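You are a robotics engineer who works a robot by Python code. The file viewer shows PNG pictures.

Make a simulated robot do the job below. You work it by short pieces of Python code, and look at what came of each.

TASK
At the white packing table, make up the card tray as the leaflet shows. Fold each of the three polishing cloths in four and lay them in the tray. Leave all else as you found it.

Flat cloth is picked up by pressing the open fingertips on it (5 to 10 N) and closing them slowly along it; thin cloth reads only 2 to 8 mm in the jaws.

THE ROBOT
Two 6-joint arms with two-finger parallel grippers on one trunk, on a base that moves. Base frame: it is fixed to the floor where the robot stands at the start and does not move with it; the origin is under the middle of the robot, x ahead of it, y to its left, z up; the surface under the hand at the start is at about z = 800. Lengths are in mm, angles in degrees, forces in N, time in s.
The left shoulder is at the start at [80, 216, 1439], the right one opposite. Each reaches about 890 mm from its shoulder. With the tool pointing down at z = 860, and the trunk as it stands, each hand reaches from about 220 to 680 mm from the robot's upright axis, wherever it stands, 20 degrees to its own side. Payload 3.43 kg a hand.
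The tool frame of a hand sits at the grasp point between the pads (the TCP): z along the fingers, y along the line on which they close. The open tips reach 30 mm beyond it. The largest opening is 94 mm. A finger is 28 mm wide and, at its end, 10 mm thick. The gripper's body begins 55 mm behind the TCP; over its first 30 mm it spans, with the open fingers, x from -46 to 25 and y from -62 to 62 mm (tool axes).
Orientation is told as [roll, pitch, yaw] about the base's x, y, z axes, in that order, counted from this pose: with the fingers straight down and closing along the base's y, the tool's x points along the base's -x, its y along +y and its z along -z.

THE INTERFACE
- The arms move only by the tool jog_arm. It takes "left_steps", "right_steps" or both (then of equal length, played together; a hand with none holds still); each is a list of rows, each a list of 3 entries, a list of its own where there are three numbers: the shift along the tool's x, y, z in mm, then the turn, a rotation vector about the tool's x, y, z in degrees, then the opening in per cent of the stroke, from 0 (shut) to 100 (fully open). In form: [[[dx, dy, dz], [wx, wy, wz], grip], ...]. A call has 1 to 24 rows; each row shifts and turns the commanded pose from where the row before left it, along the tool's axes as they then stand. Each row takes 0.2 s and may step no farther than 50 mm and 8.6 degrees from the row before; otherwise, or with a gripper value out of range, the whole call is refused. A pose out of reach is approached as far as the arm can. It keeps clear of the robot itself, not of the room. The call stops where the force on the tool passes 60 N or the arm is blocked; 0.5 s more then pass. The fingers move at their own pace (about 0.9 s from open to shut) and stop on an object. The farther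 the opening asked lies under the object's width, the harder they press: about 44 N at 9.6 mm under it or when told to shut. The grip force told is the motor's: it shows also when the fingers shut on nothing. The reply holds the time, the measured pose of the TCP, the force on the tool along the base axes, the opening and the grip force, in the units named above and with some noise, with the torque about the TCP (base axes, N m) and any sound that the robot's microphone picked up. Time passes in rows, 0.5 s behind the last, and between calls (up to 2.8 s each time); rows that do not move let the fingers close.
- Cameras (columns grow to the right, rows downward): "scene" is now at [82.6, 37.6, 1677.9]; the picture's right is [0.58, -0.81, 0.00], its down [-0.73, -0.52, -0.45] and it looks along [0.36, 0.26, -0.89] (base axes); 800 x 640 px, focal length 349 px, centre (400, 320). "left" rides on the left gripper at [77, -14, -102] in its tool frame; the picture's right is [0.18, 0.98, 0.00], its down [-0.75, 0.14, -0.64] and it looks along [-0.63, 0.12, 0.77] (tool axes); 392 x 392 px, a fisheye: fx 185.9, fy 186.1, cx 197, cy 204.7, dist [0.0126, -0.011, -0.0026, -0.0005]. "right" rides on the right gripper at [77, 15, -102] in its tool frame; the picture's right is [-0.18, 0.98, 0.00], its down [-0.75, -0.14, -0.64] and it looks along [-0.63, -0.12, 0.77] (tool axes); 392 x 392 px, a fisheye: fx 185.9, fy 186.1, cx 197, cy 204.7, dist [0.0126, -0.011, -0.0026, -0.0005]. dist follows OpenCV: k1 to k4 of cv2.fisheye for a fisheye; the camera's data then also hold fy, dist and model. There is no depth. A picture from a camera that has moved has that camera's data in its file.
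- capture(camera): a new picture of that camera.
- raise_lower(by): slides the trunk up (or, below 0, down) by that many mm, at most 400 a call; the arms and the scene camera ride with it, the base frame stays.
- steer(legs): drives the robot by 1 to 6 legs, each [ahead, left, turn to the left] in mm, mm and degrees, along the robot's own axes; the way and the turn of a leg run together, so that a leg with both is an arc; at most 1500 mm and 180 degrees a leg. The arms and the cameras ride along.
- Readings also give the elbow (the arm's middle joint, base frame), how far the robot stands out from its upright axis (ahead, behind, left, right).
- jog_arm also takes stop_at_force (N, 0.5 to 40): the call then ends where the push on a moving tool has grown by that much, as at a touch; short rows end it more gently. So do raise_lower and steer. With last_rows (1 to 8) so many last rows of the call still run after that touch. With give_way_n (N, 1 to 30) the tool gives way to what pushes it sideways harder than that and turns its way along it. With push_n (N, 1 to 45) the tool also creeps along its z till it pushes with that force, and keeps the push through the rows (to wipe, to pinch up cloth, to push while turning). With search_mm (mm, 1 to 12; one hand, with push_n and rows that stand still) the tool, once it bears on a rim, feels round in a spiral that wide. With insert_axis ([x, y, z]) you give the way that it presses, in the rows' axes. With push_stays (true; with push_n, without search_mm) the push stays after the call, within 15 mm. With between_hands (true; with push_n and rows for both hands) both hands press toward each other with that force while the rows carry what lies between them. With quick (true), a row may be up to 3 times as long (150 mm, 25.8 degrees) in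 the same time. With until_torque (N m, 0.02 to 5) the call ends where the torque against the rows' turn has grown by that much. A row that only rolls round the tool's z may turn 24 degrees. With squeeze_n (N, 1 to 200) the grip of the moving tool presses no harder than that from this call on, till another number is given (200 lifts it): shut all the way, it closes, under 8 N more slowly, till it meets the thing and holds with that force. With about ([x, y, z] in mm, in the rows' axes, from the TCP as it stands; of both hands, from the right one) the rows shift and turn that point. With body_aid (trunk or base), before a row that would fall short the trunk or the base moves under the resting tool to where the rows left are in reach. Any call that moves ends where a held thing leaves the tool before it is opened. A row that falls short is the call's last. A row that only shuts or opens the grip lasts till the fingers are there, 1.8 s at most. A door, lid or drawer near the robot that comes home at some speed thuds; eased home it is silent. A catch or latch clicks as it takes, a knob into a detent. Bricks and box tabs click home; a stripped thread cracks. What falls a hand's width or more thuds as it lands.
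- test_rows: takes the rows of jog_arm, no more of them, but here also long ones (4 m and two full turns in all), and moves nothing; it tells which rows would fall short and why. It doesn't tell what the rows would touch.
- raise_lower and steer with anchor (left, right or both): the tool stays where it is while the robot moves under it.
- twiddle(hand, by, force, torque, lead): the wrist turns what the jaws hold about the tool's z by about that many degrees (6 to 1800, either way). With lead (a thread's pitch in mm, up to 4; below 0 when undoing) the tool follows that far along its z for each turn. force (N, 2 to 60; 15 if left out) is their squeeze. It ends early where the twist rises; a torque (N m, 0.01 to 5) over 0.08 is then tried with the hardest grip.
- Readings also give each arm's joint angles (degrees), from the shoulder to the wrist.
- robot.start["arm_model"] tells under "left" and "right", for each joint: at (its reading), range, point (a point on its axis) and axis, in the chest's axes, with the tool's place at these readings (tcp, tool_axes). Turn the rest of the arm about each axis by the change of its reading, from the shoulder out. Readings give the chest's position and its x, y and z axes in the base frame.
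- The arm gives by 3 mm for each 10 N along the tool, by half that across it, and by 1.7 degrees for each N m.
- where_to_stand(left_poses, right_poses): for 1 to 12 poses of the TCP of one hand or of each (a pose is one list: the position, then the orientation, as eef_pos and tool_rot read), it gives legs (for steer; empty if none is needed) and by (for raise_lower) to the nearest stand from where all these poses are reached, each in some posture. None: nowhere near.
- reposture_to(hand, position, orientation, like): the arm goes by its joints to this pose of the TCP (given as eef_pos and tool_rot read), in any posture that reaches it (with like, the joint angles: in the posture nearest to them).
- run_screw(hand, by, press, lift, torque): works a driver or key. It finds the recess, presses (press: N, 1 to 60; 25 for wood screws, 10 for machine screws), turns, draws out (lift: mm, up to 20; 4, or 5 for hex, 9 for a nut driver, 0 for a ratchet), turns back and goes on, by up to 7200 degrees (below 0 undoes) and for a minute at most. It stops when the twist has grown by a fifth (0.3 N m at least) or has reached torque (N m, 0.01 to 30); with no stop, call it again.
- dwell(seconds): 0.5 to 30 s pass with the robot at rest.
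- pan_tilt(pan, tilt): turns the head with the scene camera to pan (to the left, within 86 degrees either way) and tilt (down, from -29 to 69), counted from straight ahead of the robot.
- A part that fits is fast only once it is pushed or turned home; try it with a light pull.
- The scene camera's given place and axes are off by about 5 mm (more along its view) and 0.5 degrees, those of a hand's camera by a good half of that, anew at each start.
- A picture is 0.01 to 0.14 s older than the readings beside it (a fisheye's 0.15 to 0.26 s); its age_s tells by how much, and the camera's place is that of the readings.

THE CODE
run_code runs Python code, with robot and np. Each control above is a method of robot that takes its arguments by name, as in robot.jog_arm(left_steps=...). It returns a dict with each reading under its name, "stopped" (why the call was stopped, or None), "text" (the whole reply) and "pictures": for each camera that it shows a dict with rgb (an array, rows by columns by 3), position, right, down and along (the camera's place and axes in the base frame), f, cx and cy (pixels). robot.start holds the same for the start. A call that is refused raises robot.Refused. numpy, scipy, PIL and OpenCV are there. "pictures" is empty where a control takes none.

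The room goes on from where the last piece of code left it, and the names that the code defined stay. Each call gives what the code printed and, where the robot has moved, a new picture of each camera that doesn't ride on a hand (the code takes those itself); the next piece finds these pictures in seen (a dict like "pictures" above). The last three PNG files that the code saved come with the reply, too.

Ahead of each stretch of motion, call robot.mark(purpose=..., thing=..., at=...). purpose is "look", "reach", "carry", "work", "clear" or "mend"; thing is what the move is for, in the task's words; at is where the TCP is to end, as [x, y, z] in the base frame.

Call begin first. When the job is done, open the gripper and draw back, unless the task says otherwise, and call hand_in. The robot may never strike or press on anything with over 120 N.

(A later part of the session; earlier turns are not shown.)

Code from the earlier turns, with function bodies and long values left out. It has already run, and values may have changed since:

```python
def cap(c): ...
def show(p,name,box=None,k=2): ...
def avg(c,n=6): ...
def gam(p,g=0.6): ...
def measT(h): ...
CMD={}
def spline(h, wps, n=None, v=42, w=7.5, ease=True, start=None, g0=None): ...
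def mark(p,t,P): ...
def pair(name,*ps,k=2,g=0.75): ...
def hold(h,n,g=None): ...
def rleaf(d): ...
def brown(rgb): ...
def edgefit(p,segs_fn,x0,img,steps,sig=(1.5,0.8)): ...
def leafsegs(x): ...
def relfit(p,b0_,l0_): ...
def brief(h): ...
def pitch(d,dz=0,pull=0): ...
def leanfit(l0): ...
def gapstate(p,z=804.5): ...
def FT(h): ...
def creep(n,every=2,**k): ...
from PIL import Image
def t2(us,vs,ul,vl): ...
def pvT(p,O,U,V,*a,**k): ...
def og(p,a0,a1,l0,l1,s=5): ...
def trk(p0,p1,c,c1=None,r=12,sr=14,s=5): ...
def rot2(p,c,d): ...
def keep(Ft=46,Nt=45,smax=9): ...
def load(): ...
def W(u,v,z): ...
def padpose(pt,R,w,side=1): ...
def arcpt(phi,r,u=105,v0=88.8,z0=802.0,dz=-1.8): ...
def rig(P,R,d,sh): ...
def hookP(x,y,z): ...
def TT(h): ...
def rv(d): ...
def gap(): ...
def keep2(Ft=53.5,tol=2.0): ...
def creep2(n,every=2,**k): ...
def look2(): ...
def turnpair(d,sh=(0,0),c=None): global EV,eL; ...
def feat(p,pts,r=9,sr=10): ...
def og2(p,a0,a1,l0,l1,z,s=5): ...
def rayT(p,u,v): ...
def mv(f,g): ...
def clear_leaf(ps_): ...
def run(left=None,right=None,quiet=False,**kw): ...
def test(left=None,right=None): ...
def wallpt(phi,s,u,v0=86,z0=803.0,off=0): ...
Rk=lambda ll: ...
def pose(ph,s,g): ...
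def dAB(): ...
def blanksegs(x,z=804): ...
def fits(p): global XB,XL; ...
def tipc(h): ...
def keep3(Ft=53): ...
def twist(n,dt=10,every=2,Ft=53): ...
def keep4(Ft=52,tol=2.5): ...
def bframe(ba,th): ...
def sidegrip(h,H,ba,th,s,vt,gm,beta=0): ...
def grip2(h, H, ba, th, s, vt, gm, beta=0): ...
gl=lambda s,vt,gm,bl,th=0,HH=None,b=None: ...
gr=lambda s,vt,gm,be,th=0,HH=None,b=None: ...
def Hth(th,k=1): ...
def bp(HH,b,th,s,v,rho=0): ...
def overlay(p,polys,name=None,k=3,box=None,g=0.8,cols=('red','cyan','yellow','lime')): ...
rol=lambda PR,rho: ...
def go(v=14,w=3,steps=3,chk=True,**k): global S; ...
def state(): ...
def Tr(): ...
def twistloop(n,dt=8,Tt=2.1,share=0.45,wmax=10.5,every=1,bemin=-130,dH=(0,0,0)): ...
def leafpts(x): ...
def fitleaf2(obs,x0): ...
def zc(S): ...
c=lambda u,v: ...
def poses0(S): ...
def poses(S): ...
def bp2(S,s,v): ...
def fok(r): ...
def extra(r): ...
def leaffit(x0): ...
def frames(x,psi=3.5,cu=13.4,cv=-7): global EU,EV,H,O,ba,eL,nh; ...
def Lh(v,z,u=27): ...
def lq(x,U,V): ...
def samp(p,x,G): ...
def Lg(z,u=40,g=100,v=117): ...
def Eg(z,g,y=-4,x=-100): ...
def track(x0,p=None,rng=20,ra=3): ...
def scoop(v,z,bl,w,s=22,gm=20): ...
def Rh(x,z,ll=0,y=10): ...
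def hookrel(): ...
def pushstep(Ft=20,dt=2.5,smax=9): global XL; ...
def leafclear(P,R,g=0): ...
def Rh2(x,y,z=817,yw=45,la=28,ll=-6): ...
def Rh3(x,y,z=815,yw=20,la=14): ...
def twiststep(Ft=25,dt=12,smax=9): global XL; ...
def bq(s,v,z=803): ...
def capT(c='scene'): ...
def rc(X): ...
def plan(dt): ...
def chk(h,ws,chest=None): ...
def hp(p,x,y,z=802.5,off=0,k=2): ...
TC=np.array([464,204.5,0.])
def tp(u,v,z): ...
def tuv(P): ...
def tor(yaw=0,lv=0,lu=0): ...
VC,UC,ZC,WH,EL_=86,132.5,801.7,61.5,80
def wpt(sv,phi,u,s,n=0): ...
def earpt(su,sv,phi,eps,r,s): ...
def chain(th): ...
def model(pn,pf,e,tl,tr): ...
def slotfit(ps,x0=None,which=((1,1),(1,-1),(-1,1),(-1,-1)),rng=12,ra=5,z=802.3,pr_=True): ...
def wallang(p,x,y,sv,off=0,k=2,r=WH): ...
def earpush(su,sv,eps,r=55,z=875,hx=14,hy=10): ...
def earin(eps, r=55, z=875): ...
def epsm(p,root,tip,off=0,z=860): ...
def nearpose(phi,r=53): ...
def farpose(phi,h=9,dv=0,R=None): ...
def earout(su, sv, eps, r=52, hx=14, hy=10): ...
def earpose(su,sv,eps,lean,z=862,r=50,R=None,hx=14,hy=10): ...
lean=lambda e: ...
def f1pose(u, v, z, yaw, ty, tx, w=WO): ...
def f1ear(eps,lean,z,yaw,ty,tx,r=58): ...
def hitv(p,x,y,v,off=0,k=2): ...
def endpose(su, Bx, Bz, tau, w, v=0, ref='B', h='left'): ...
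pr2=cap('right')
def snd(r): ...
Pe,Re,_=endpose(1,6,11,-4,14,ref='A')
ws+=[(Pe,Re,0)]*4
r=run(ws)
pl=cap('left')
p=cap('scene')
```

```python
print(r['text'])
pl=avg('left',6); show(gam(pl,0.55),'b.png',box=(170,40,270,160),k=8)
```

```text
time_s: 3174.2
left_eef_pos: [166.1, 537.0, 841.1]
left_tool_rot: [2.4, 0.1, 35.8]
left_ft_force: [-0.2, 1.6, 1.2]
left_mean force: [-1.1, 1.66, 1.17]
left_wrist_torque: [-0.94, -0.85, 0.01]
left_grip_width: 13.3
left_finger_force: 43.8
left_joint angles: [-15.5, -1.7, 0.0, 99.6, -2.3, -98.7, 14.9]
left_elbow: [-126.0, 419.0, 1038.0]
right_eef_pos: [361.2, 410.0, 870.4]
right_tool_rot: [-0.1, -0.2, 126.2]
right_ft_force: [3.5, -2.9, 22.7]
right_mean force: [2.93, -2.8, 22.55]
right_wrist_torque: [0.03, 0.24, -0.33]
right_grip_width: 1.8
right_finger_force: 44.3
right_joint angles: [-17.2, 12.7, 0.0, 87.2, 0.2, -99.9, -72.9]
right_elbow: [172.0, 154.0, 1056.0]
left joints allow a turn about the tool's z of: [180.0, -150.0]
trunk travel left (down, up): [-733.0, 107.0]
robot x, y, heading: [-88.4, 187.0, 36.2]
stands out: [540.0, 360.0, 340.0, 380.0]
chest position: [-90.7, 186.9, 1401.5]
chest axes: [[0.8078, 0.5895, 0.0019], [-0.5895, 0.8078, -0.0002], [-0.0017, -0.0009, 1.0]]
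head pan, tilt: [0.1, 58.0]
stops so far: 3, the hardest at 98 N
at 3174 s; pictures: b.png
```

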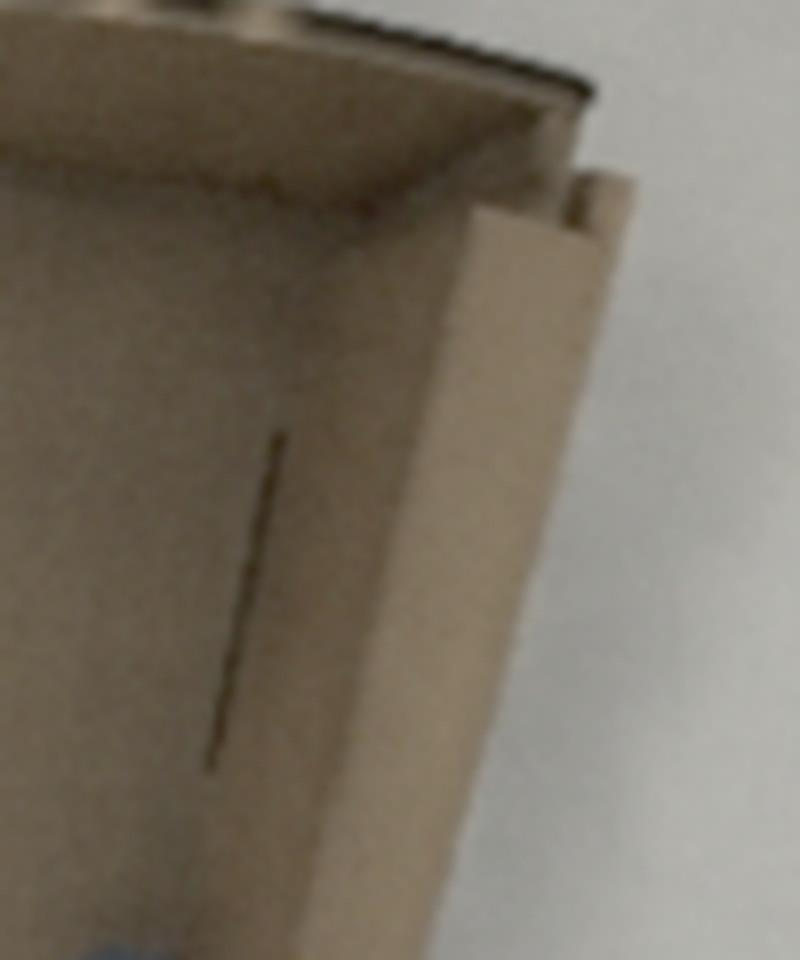

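```python
def cpose(su,x,zt,tau,g,v=0):
    R=tor(0,0,-su*tau); return tp(su*(UC+x),v,800.5+zt)-30*R[:,2],R,g
xc=-2.8
ws=[cpose(1,xc,11,-2,20)]*3+[cpose(1,xc,z,0,20) for z in (18,30,41,45)]
r=run(ws); print(snd(r)); p1=cap('left')
ws=[cpose(1,xc,45,0,0)]*3+[cpose(1,xc,z,0,0) for z in (42,39,36,33,30,27)]+[cpose(1,xc,27,0,0)]*2
mark('work','press the left tabs into their slots',ws[-1][0])
r=run(ws); print(brief('left'),brief('right'),snd(r))
pl=avg('left',3); I=Image.new('RGB',(1400,900))
for i,q in enumerate((p1,pl)): I.paste(Image.fromarray(gam(q,0.55)['rgb']).crop((150,30,290,210)).resize((700,900),Image.LANCZOS),(700*i,0))
I.save('a.png')
```

```text
left P [452.  333.9 875.4] cmd-meas [-0.7  1.   0.1] z [-0.  0. -1.] F [ 2.1 -1.7 -1.9] w 18.9 gf 2.3 J [-14.2, -1.5, 0.0, 105.6, 0.1, -104.4, 13.6]
[]
left P [452.  334.6 875.2] cmd-meas [ -0.8   0.2 -17.7] z [ 0.  0. -1.] F [-3.9  2.  43.7] w 8.0 gf 43.8 J [-14.0, -1.2, 0.0, 104.9, 0.0, -104.0, 13.6]
l P[452.  334.6 875.2] F[-3.9  2.  43.7] T[0.04 0.54 0.02] r P[532.6 116.9 870.3] F[ 4.5 -1.5 18.9] T[ 0.07 -0.15 -0.37] []
at 3180 s; pictures: scene, a.png
```

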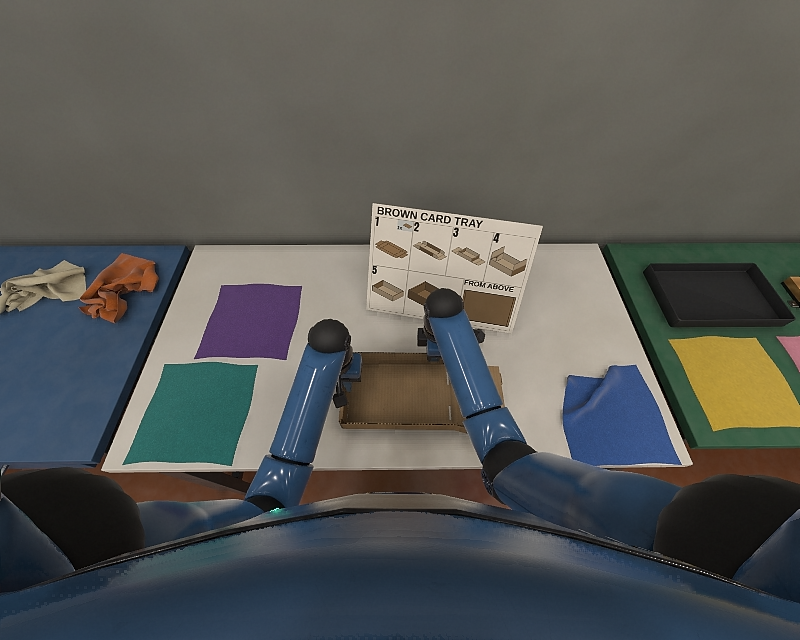

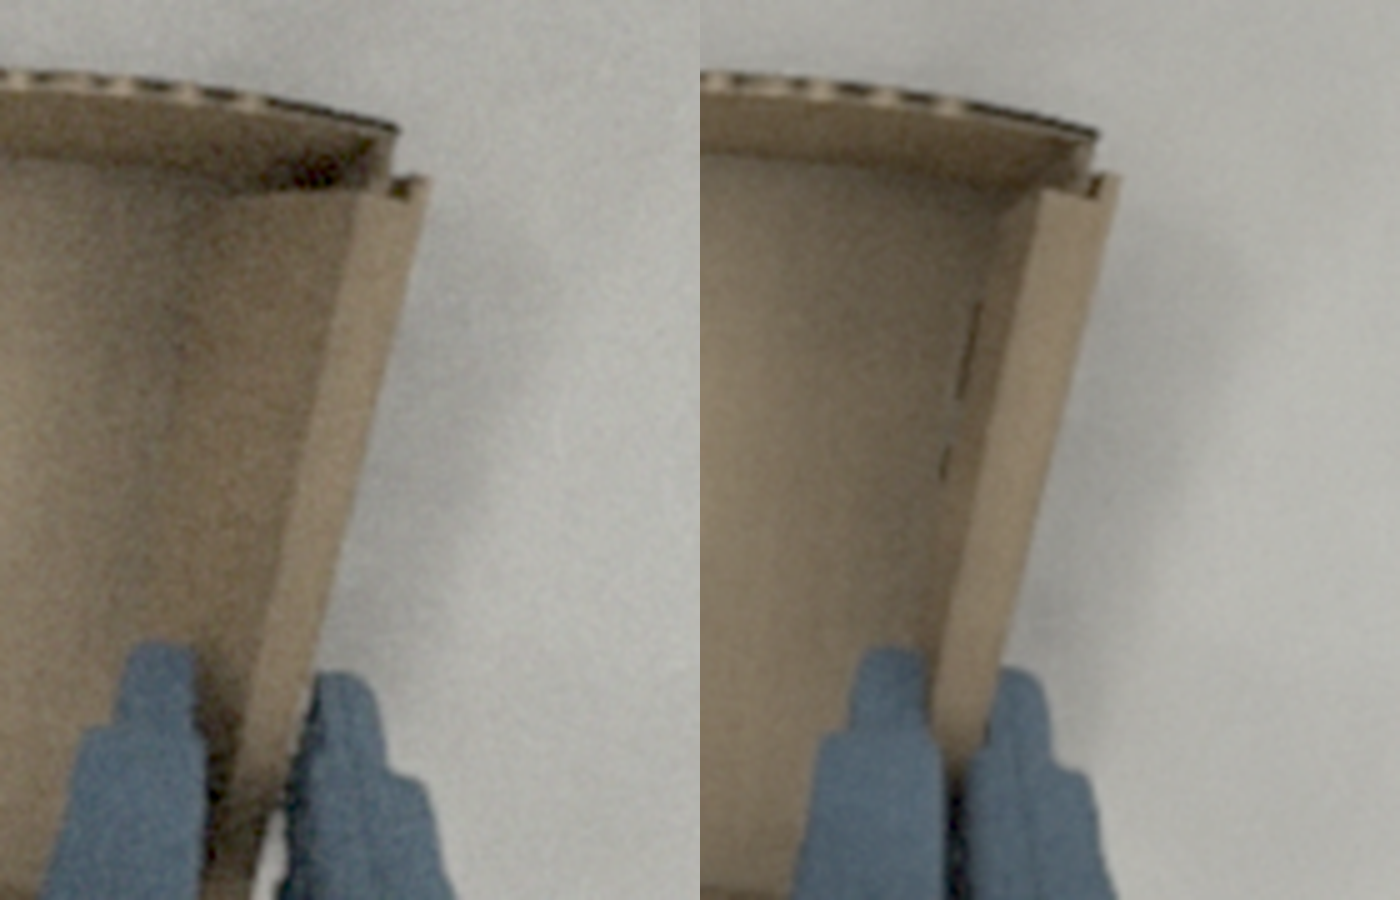

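```python
ws=[cpose(1,xc,z,0,0) for z in (29,29,29,29,29,28,27,26,25,25,25)]
r=run(ws,squeeze_n=19); print(brief('left'),brief('right'),snd(r))
pl=avg('left',4); show(gam(pl,0.55),'b.png',box=(150,30,290,210),k=5)
```

```text
>> None ['heard: click, click']
left P [452.5 334.8 869.5] cmd-meas [ -1.2   0.1 -14. ] z [ 0.  0. -1.] F [-4.   1.2 34.6] w 9.1 gf 17.0 J [-14.0, -1.4, 0.0, 104.2, 0.0, -102.9, 13.6]
l P[452.5 334.8 869.5] F[-4.   1.2 34.6] T[-0.06  0.07  0.08] r P[532.8 116.9 870.3] F[ 3.8 -1.4 18.6] T[ 0.06 -0.11 -0.37] ['heard: click, click']
at 3182 s; pictures: scene, b.png
```

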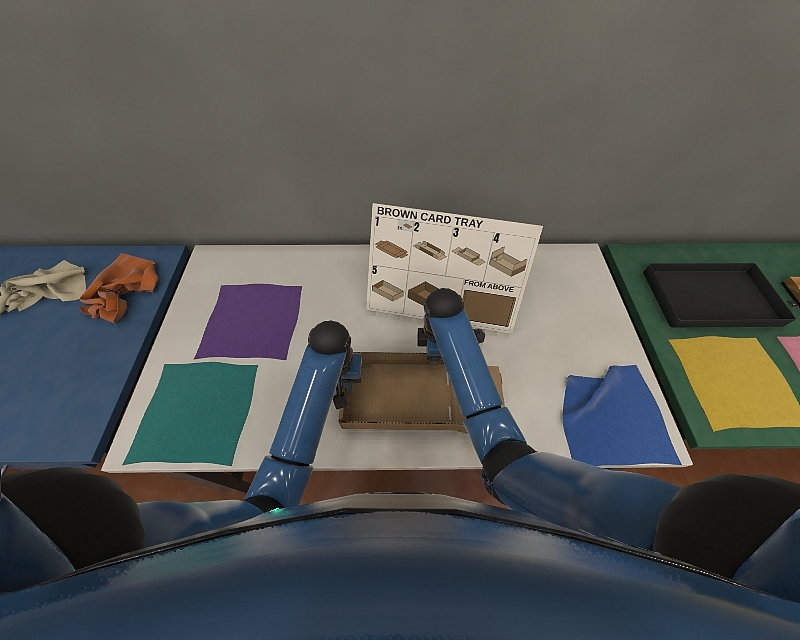

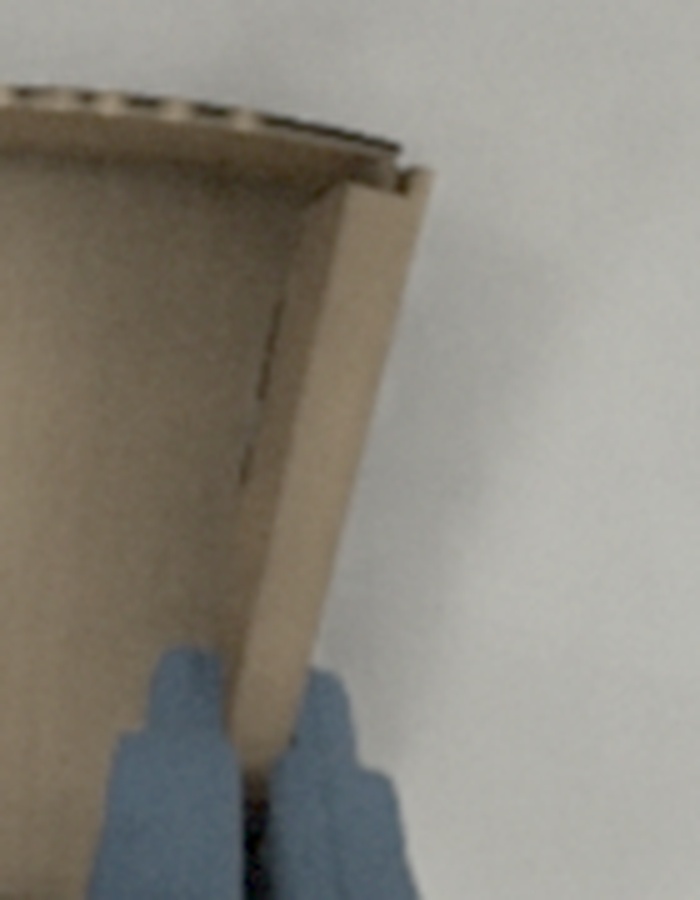

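```python
r=run([cpose(1,xc,27,1,0),cpose(1,xc,29,1.5,0)],squeeze_n=200,quiet=True)
P0,R0_=CMD['right']; Pm=measT('right')[0]; R=tor(0)
ep=lambda su,sv,e,z=860,lean=1: earpose(su,sv,e,lean,z,r=57,R=R)
ws=[(Pm,R0_,30)]*3+spline('right',[(Pm+[0,0,32],R0_,30),(ep(-1,1,-14,z=900)[0],R,0),(ep(-1,1,-12)[0],R,0)],start=(Pm,R0_),g0=30,w=8.3)
assert test(right=ws); mark('reach','far right ear of the card tray',ws[-1][0])
r=run(right=ws); assert not r['stopped']; p0=cap('right')
ws=[ep(-1,1,e) for e in (-4,4,12,22,34)]
mark('work','fold in the far right ear of the card tray',ep(-1,1,152)[0])
r=run(right=ws,stop_at_force=14); print(brief('left'))
pr2=cap('right'); pair('h.png',p0,pr2); p=cap('scene'); show(gam(p,0.8),'s.png',box=(290,300,560,480),k=4)
```

```text
right P [561.3  22.8 858.3] cmd-meas [ 0.1 -1.3  1.7] z [ 0.01 -0.   -1.  ] F [ 2.  -1.1 -1.2] w 0.0 gf 34.3 J [-4.8, 14.2, 0.0, 82.9, -0.2, -97.0, 4.9]
right P [516.2  17.5 859.1] cmd-meas [ 0.  -0.6  0.9] z [-0. -0. -1.] F [ 2.  -2.5  0.4] w 0.0 gf 34.0 J [-4.5, 7.0, 0.0, 92.6, -0.1, -99.8, 4.6]
l P[453.  335.8 869.4] F[-3.9  2.5 27.1] T[ 0.01 -0.46  0.04]
at 3190 s; pictures: scene, h.png, s.png
```

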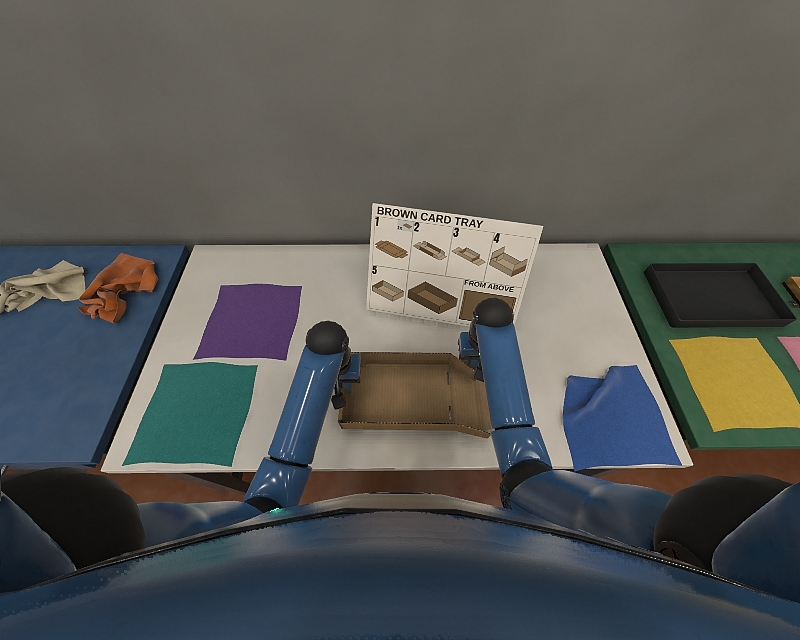

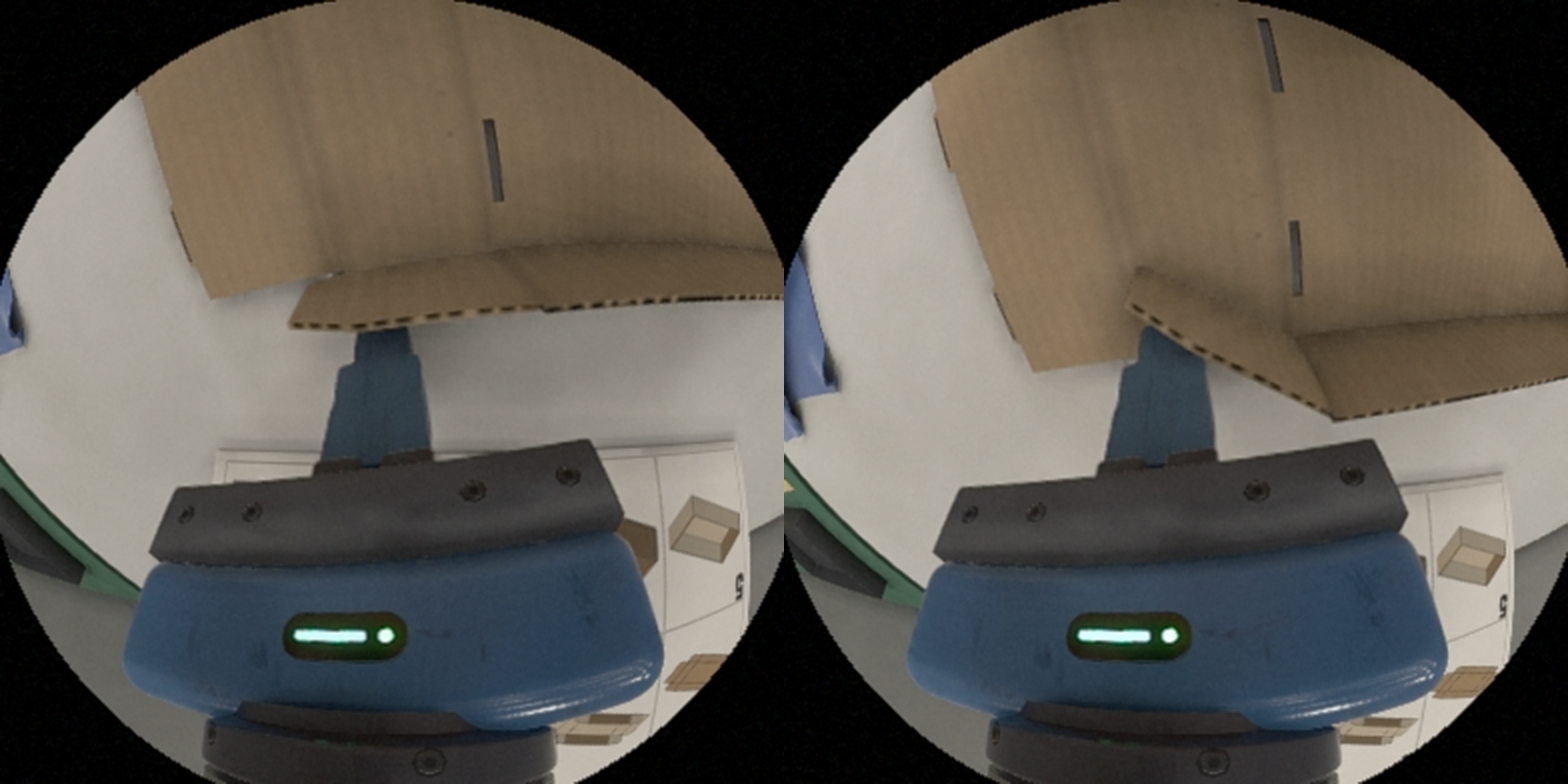

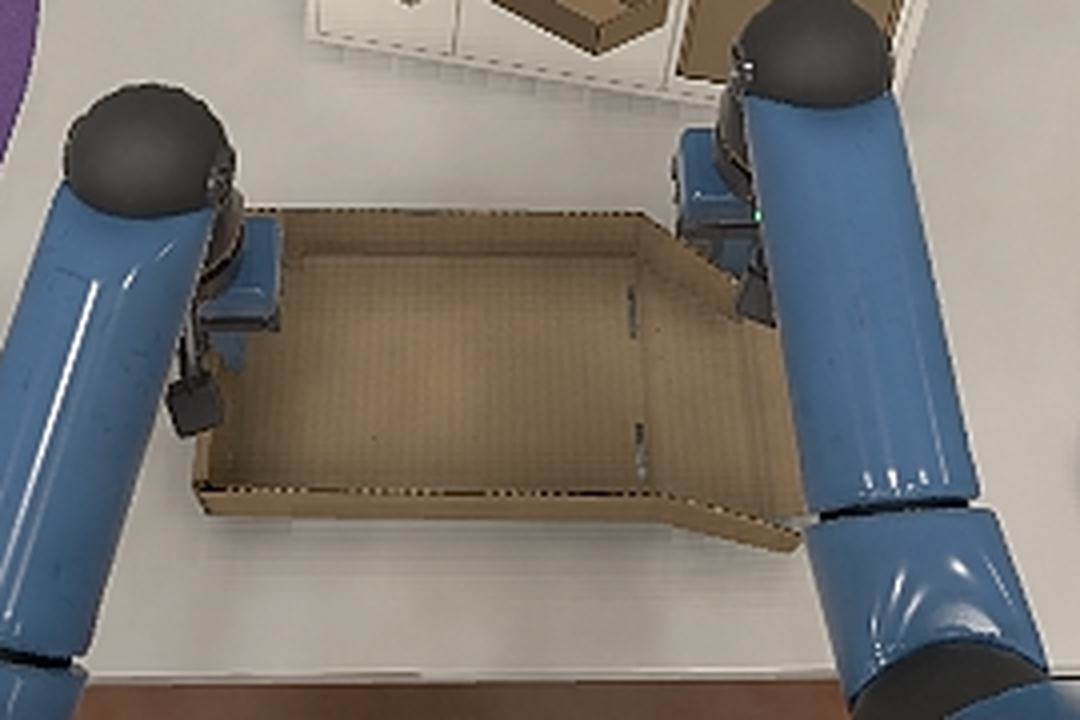

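```python
x=slotfit([pr2],which=((-1,1),(-1,-1)))
ws=[ep(-1,1,e) for e in (46,59,72,85,98,111,123,134,143,150,153,153,153)]
r=run([cpose(1,xc,29,-1.2,0)]*len(ws),ws); p0=cap('right'); assert not r['stopped']
ws=[ep(-1,1,e) for e in (145,131,116,101,86,71)]
ws+=spline('right',[(ep(-1,1,55,z=885)[0],R,0),(tp(-188,-60,903),R,0),(ep(-1,-1,-34,z=900)[0],R,0),(ep(-1,-1,-30)[0],R,0)],start=ws[-1][:2],v=34)
assert test(right=ws); mark('reach','near right ear of the card tray',ws[-1][0])
r=run(right=ws); 
pr2=cap('right'); pair('h.png',p0,pr2); p=cap('scene'); show(gam(p,0.8),'s.png',box=(290,300,560,480),k=4)
```

```text
slots [ 4.486e+02  2.014e+02 -4.000e-01] 1.64
left P [453.1 333.9 869.3] cmd-meas [-1.8  0.4 -9.8] z [ 0.    0.02 -1.  ] F [ 0.   1.6 24.3] w 8.8 gf 44.1 J [-14.7, -1.4, 0.0, 104.3, -1.0, -103.3, 14.1]
right P [490.3 117.6 859. ] cmd-meas [ 1.9 -0.2  1. ] z [-0. -0. -1.] F [-1.3 -0.6  2.1] w 0.0 gf 33.9 J [-19.4, 6.2, 0.0, 93.7, 0.0, -100.1, 19.5]
right P [314.3  35.4 859.7] cmd-meas [0.2 2.6 0.3] z [-0. -0. -1.] F [ 0.2 -0.4  0.3] w 0.0 gf 34.1 J [-13.8, -24.5, 0.0, 122.6, -0.1, -98.2, 14.0]
at 3197 s; pictures: scene, h.png, s.png
```

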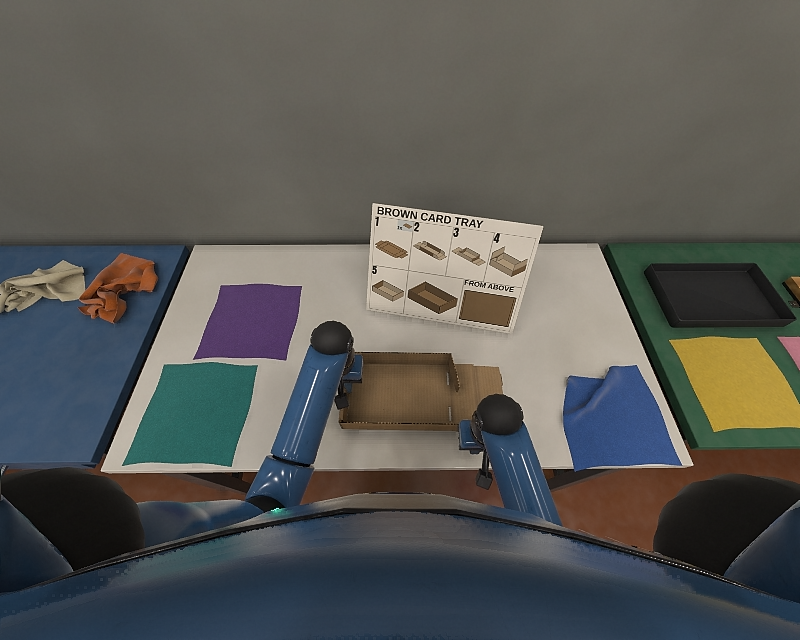

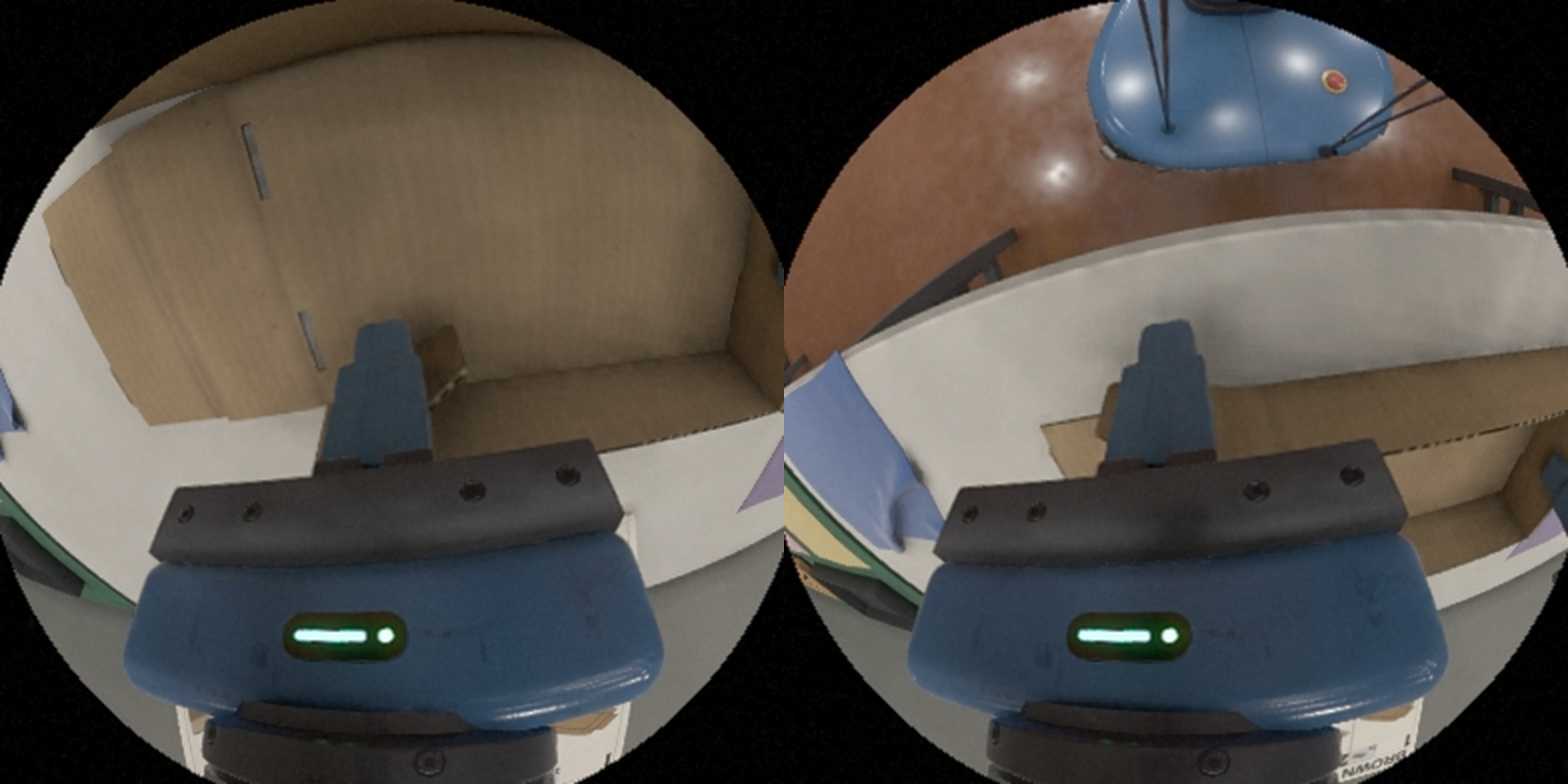

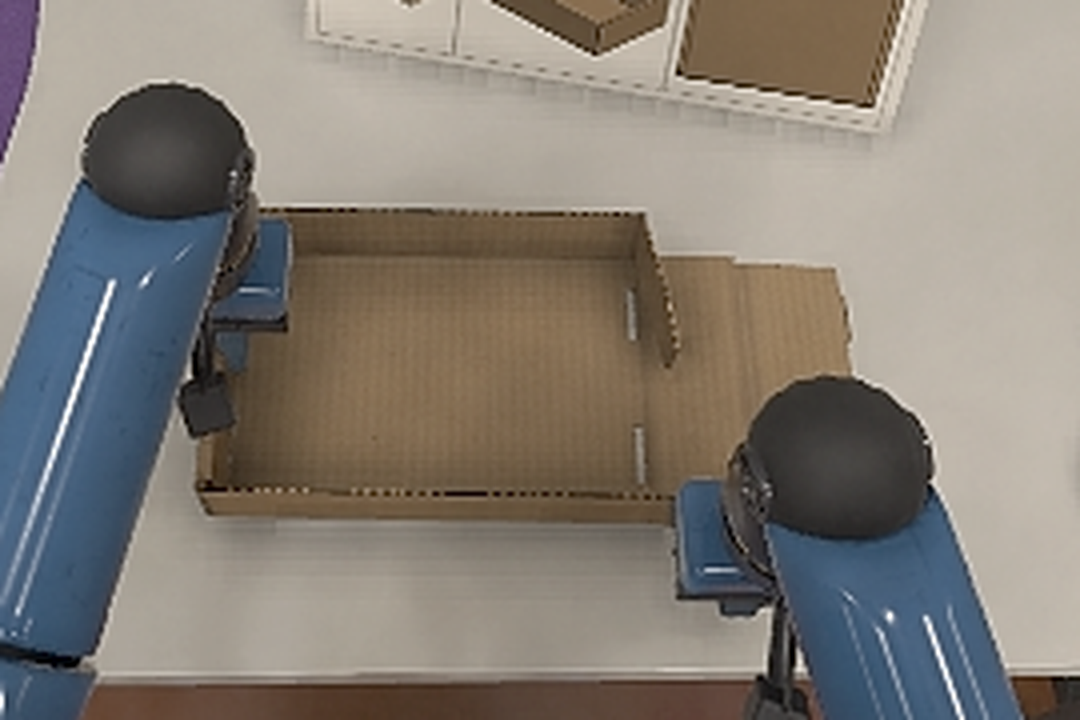

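```python
ws=[ep(-1,-1,e,lean=0) for e in (-22,-13,-4,5,15,27)]
mark('work','fold in the near right ear of the card tray',ep(-1,-1,156)[0])
r=run(right=ws,stop_at_force=12); print(brief('left'))
if not r['stopped']:
    ws=[ep(-1,-1,e) for e in (40,53,66,79,92,105,118,130,141,150,155,158)]+[ep(-1,-1,158)]*6
    r=run(right=ws); print(brief('left')); p0=cap('right')
    if not r['stopped']:
        ws=[ep(-1,-1,e) for e in (149,135,120,105,90,75,62)]
        r=run(right=ws)
pr2=cap('right'); pair('h.png',p0,pr2); p=cap('scene'); show(gam(p,0.8),'s.png',box=(290,300,560,480),k=4); x=slotfit([pr2],which=((-1,1),(-1,-1)))
```

```text
right P [369.2  16.5 860.2] cmd-meas [-0.   1.4 -0.2] z [-0. -0. -1.] F [ 0.1 -0.7 -0.5] w 0.0 gf 33.9 J [-6.7, -16.2, 0.0, 116.6, -0.1, -100.6, 6.8]
l P[453.2 333.7 869.3] F[-3.3  1.9 24. ] T[-0.11 -0.66 -0.19]
right P [397.2 121.9 859.6] cmd-meas [1.5 0.7 0.4] z [-0. -0. -1.] F [ 1.3 -1.6 -2. ] w 0.0 gf 34.0 J [-25.8, -7.1, 0.0, 108.5, 0.0, -101.6, 26.0]
l P[453.3 333.8 869.3] F[-2.5  1.5 25. ] T[-0.1  -0.02 -0.17]
right P [401.1  33.2 859.4] cmd-meas [0.4 1.7 0.6] z [ 0.  0. -1.] F [ 0.5 -1.5 -2. ] w 0.0 gf 34.2 J [-9.3, -10.7, 0.0, 111.9, 0.0, -101.3, 9.5]
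slots [455.5 202.1  -5. ] 0.75
at 3205 s; pictures: scene, h.png, s.png
```

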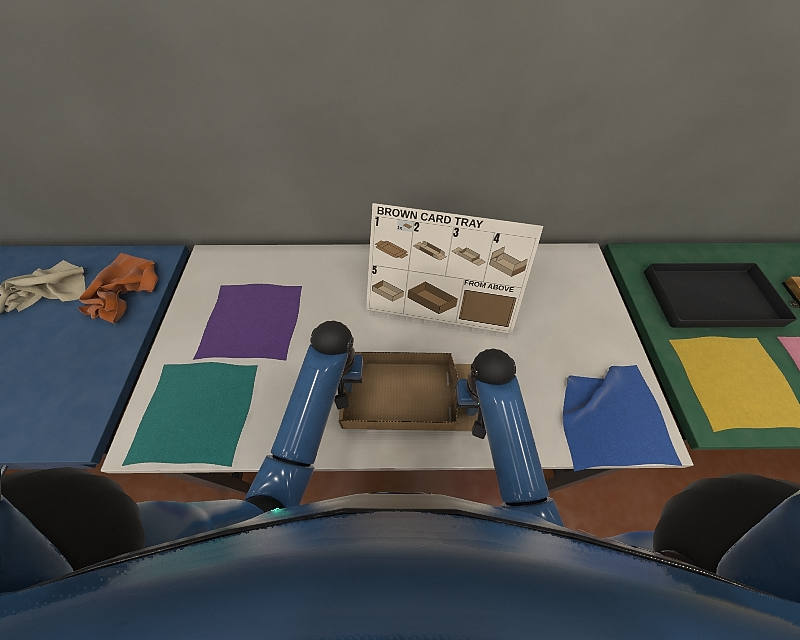

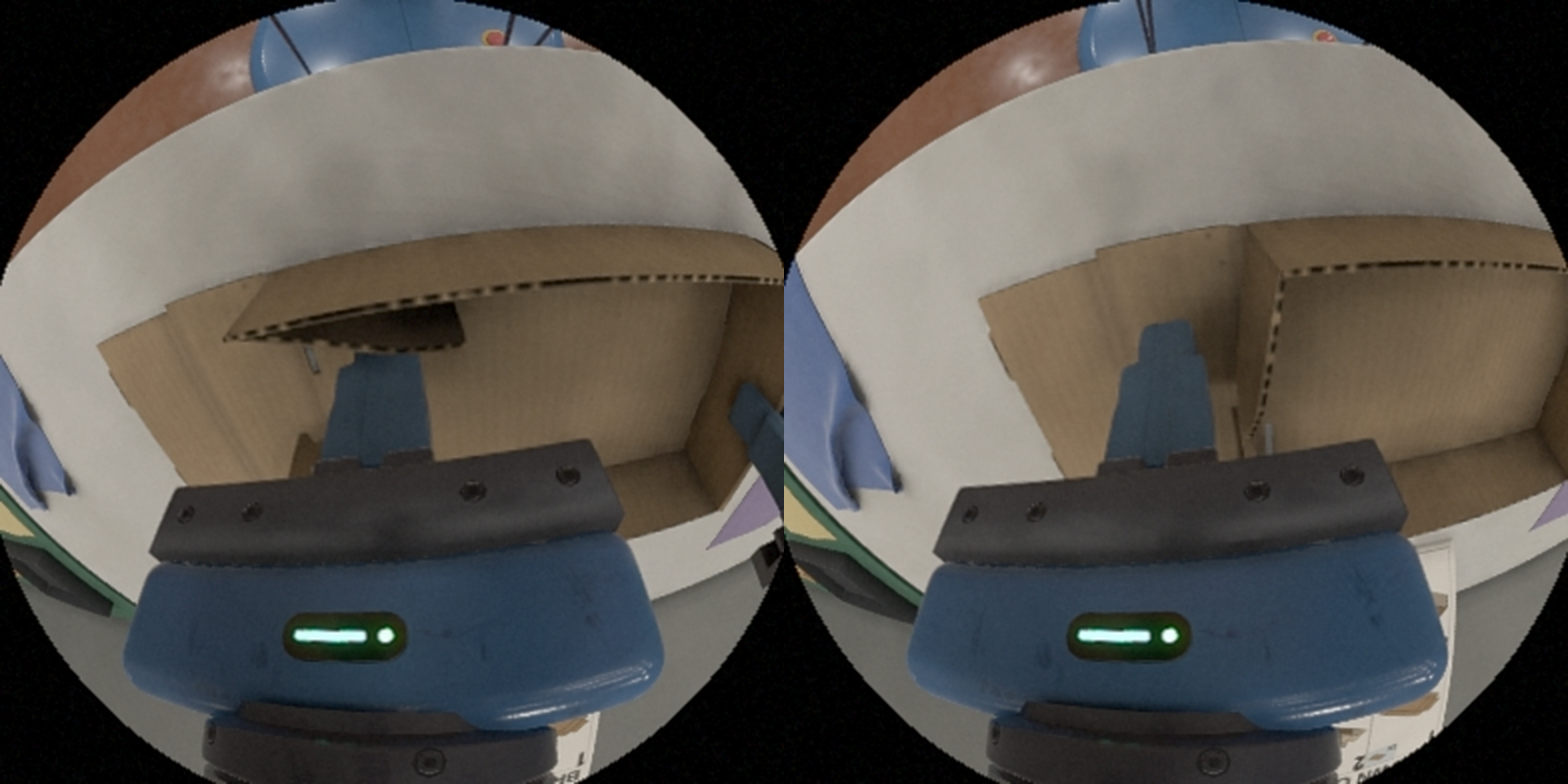

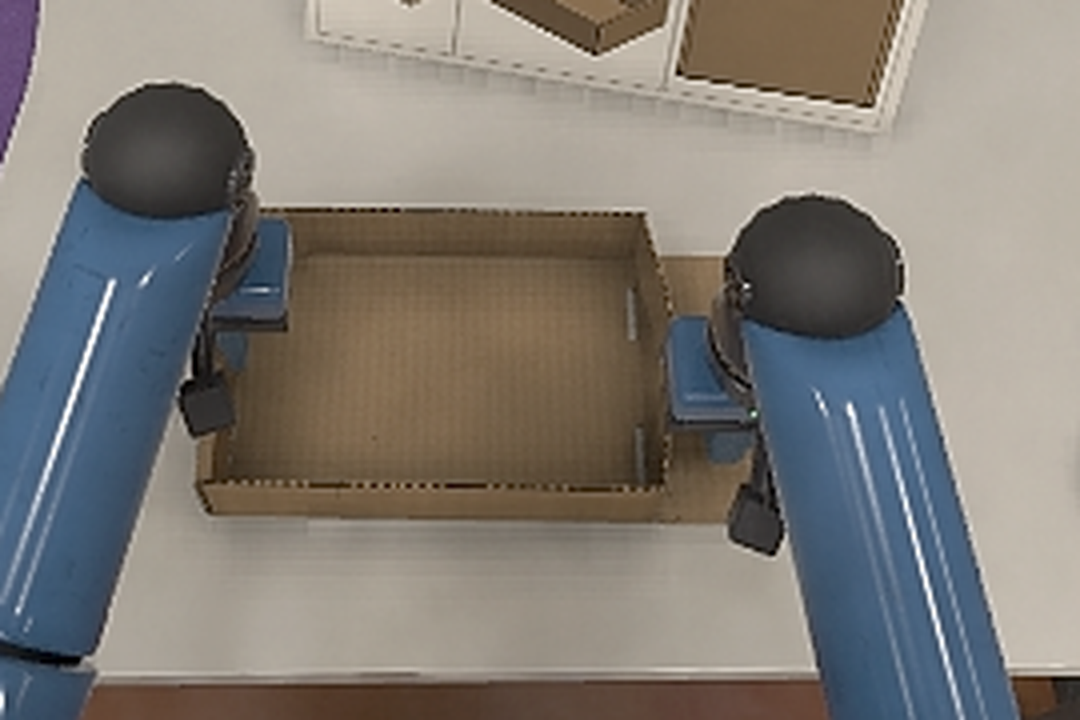

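```python
TC[:2]=[449,204.8]; TY=-0.8; xc=-2.4
P0,R0_=CMD['right']
b=spline('right',[(P0+[8,-30,12],R0_,0),endpose(-1,152,56,24,0),endpose(-1,152,19,40,0)],v=30)
n=len(b); a=hold('left',n-5)+spline('left',[cpose(1,xc+3.6,32,5.4,0)],n=5)
b2=spline('right',[endpose(-1,114,17.5,40,0)],n=4,start=b[-1][:2])
path=[(107,26,41,0),(99,38,42,6),(89,52,43,18),(78,63,44,30),(65,73,45,42),(52,80,46,52),(40,84,47,54),(29,87,48,54)]
print(chk('right',b+b2+[endpose(-1,*q) for q in path])[:,4:]); assert test(a,b)
mark('reach','right end wall of the card tray',b2[-1][0])
r=run(a,b); assert not r['stopped']
pr2=cap('right'); p=cap('scene'); pair('h.png',pr2); show(gam(p,0.8),'s.png',box=(290,300,560,480),k=4)
print(tuv(hp(pr2,392,392)))
```

```text
[[-102.    8.    0.]
 [-105.   -5.    0.]
 [-109.  -18.    0.]
 [-111.  -23.    0.]
 [-109.  -29.    0.]
 [-107.  -27.    0.]
 [-106.  -25.    0.]
 [-108.  -22.    0.]
 [-110.  -19.    0.]
 [-110.  -16.    0.]
 [-109.  -14.    0.]
 [-109.  -14.    0.]]
left P [453.5 341.2 869.2] cmd-meas [-2.6  0.1 -6.8] z [-0.   -0.09 -1.  ] F [ 2.3  0.9 21.2] w 8.8 gf 44.5 J [-9.9, -2.4, 0.0, 105.3, 5.2, -102.1, 10.6]
right P [ 446.1 -107.1  835.4] cmd-meas [-1.4  0.5  0.7] z [ 0.    0.64 -0.76] F [ 0.2 -1.  -0.3] w 0.0 gf 33.9 J [34.5, 7.4, 0.0, 79.3, 34.0, -108.8, -29.8]
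[-291.92314114   27.405876    802.5       ]
at 3208 s; pictures: scene, h.png, s.png
```

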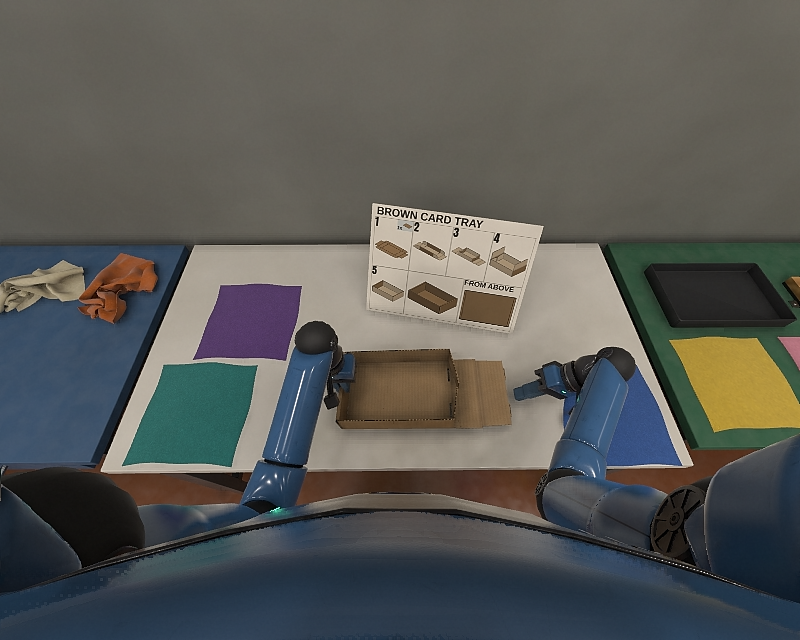

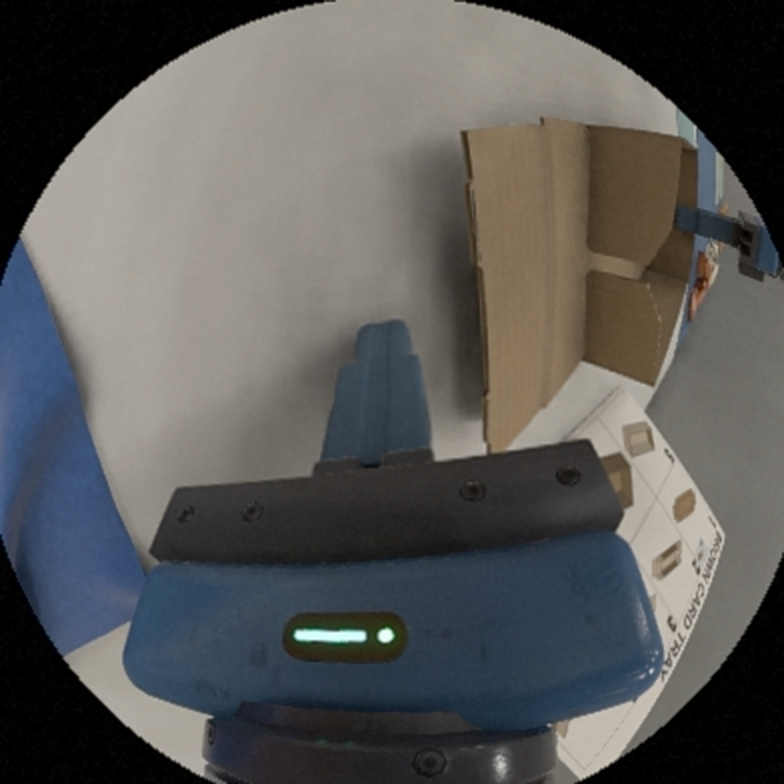

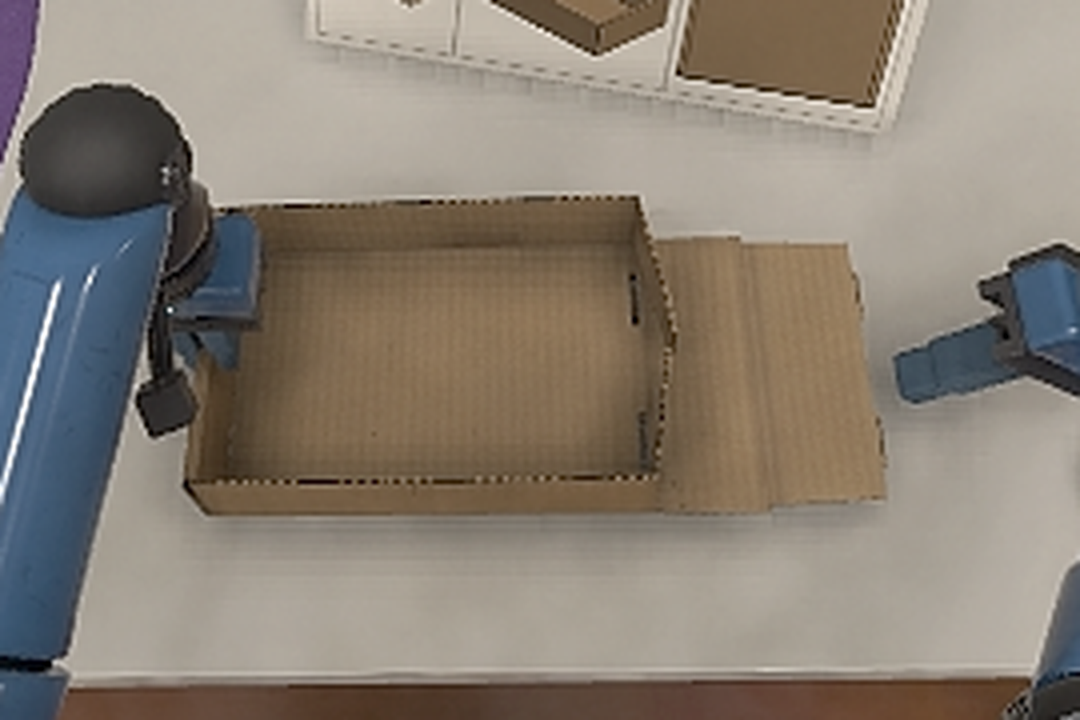

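```python
e1=hitv(pr2,465,131,-80); print(e1); assert e1[2]>823
path=[(107,26,41,0),(99,38,42,6),(89,52,43,18),(78,63,44,30),(65,73,45,42),(52,80,46,52),(40,84,47,54),(29,87,48,54)]
b=b2+[endpose(-1,112,19,40,0),endpose(-1,110,22,40.5,0)]+[endpose(-1,*q) for q in path[:2]]
a=hold('left',4)+spline('left',[cpose(1,xc-0.5,29,-1.8,0)],n=4,ease=False)
mark('work','raise the right end wall of the card tray',endpose(-1,-36,88,48,54)[0])
r=run(a,b); assert not r['stopped']; p0=cap('right')
r=run(right=[endpose(-1,*q) for q in path[2:]]); print(brief('left'),brief('right'),snd(r))
pr2=cap('right'); p=cap('scene'); pair('h.png',p0,pr2); show(gam(p,0.8),'s.png',box=(290,300,560,480),k=4)
```

```text
[-255.2  -80.   829.3]
left P [453.4 333.8 869.3] cmd-meas [-2.6 -0.4 -9.8] z [ 0.    0.03 -1.  ] F [ 1.6  5.2 25.4] w 8.8 gf 44.3 J [-15.0, -1.3, 0.0, 104.3, -1.4, -103.4, 14.3]
right P [445.3 -57.8 851.6] cmd-meas [0.  1.3 0.5] z [ 0.    0.67 -0.74] F [ 0.6 -3.7 -2.9] w 5.9 gf 0.0 J [29.0, 3.2, 0.0, 86.6, 38.1, -108.9, -22.5]
right P [445.8  -4.8 880.9] cmd-meas [ 0.3  1.1 -0.8] z [-0.    0.75 -0.67] F [ 2.6 -4.7  2.8] w 52.1 gf 0.1 J [23.8, 0.5, 0.0, 92.1, 46.2, -109.5, -14.3]
l P[453.4 333.8 869.3] F[ 3.1  5.2 25. ] T[-0.49  0.51  0.  ] r P[445.8  -4.8 880.9] F[ 2.6 -4.7  2.8] T[0.19 0.29 0.2 ] []
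at 3212 s; pictures: scene, h.png, s.png
```

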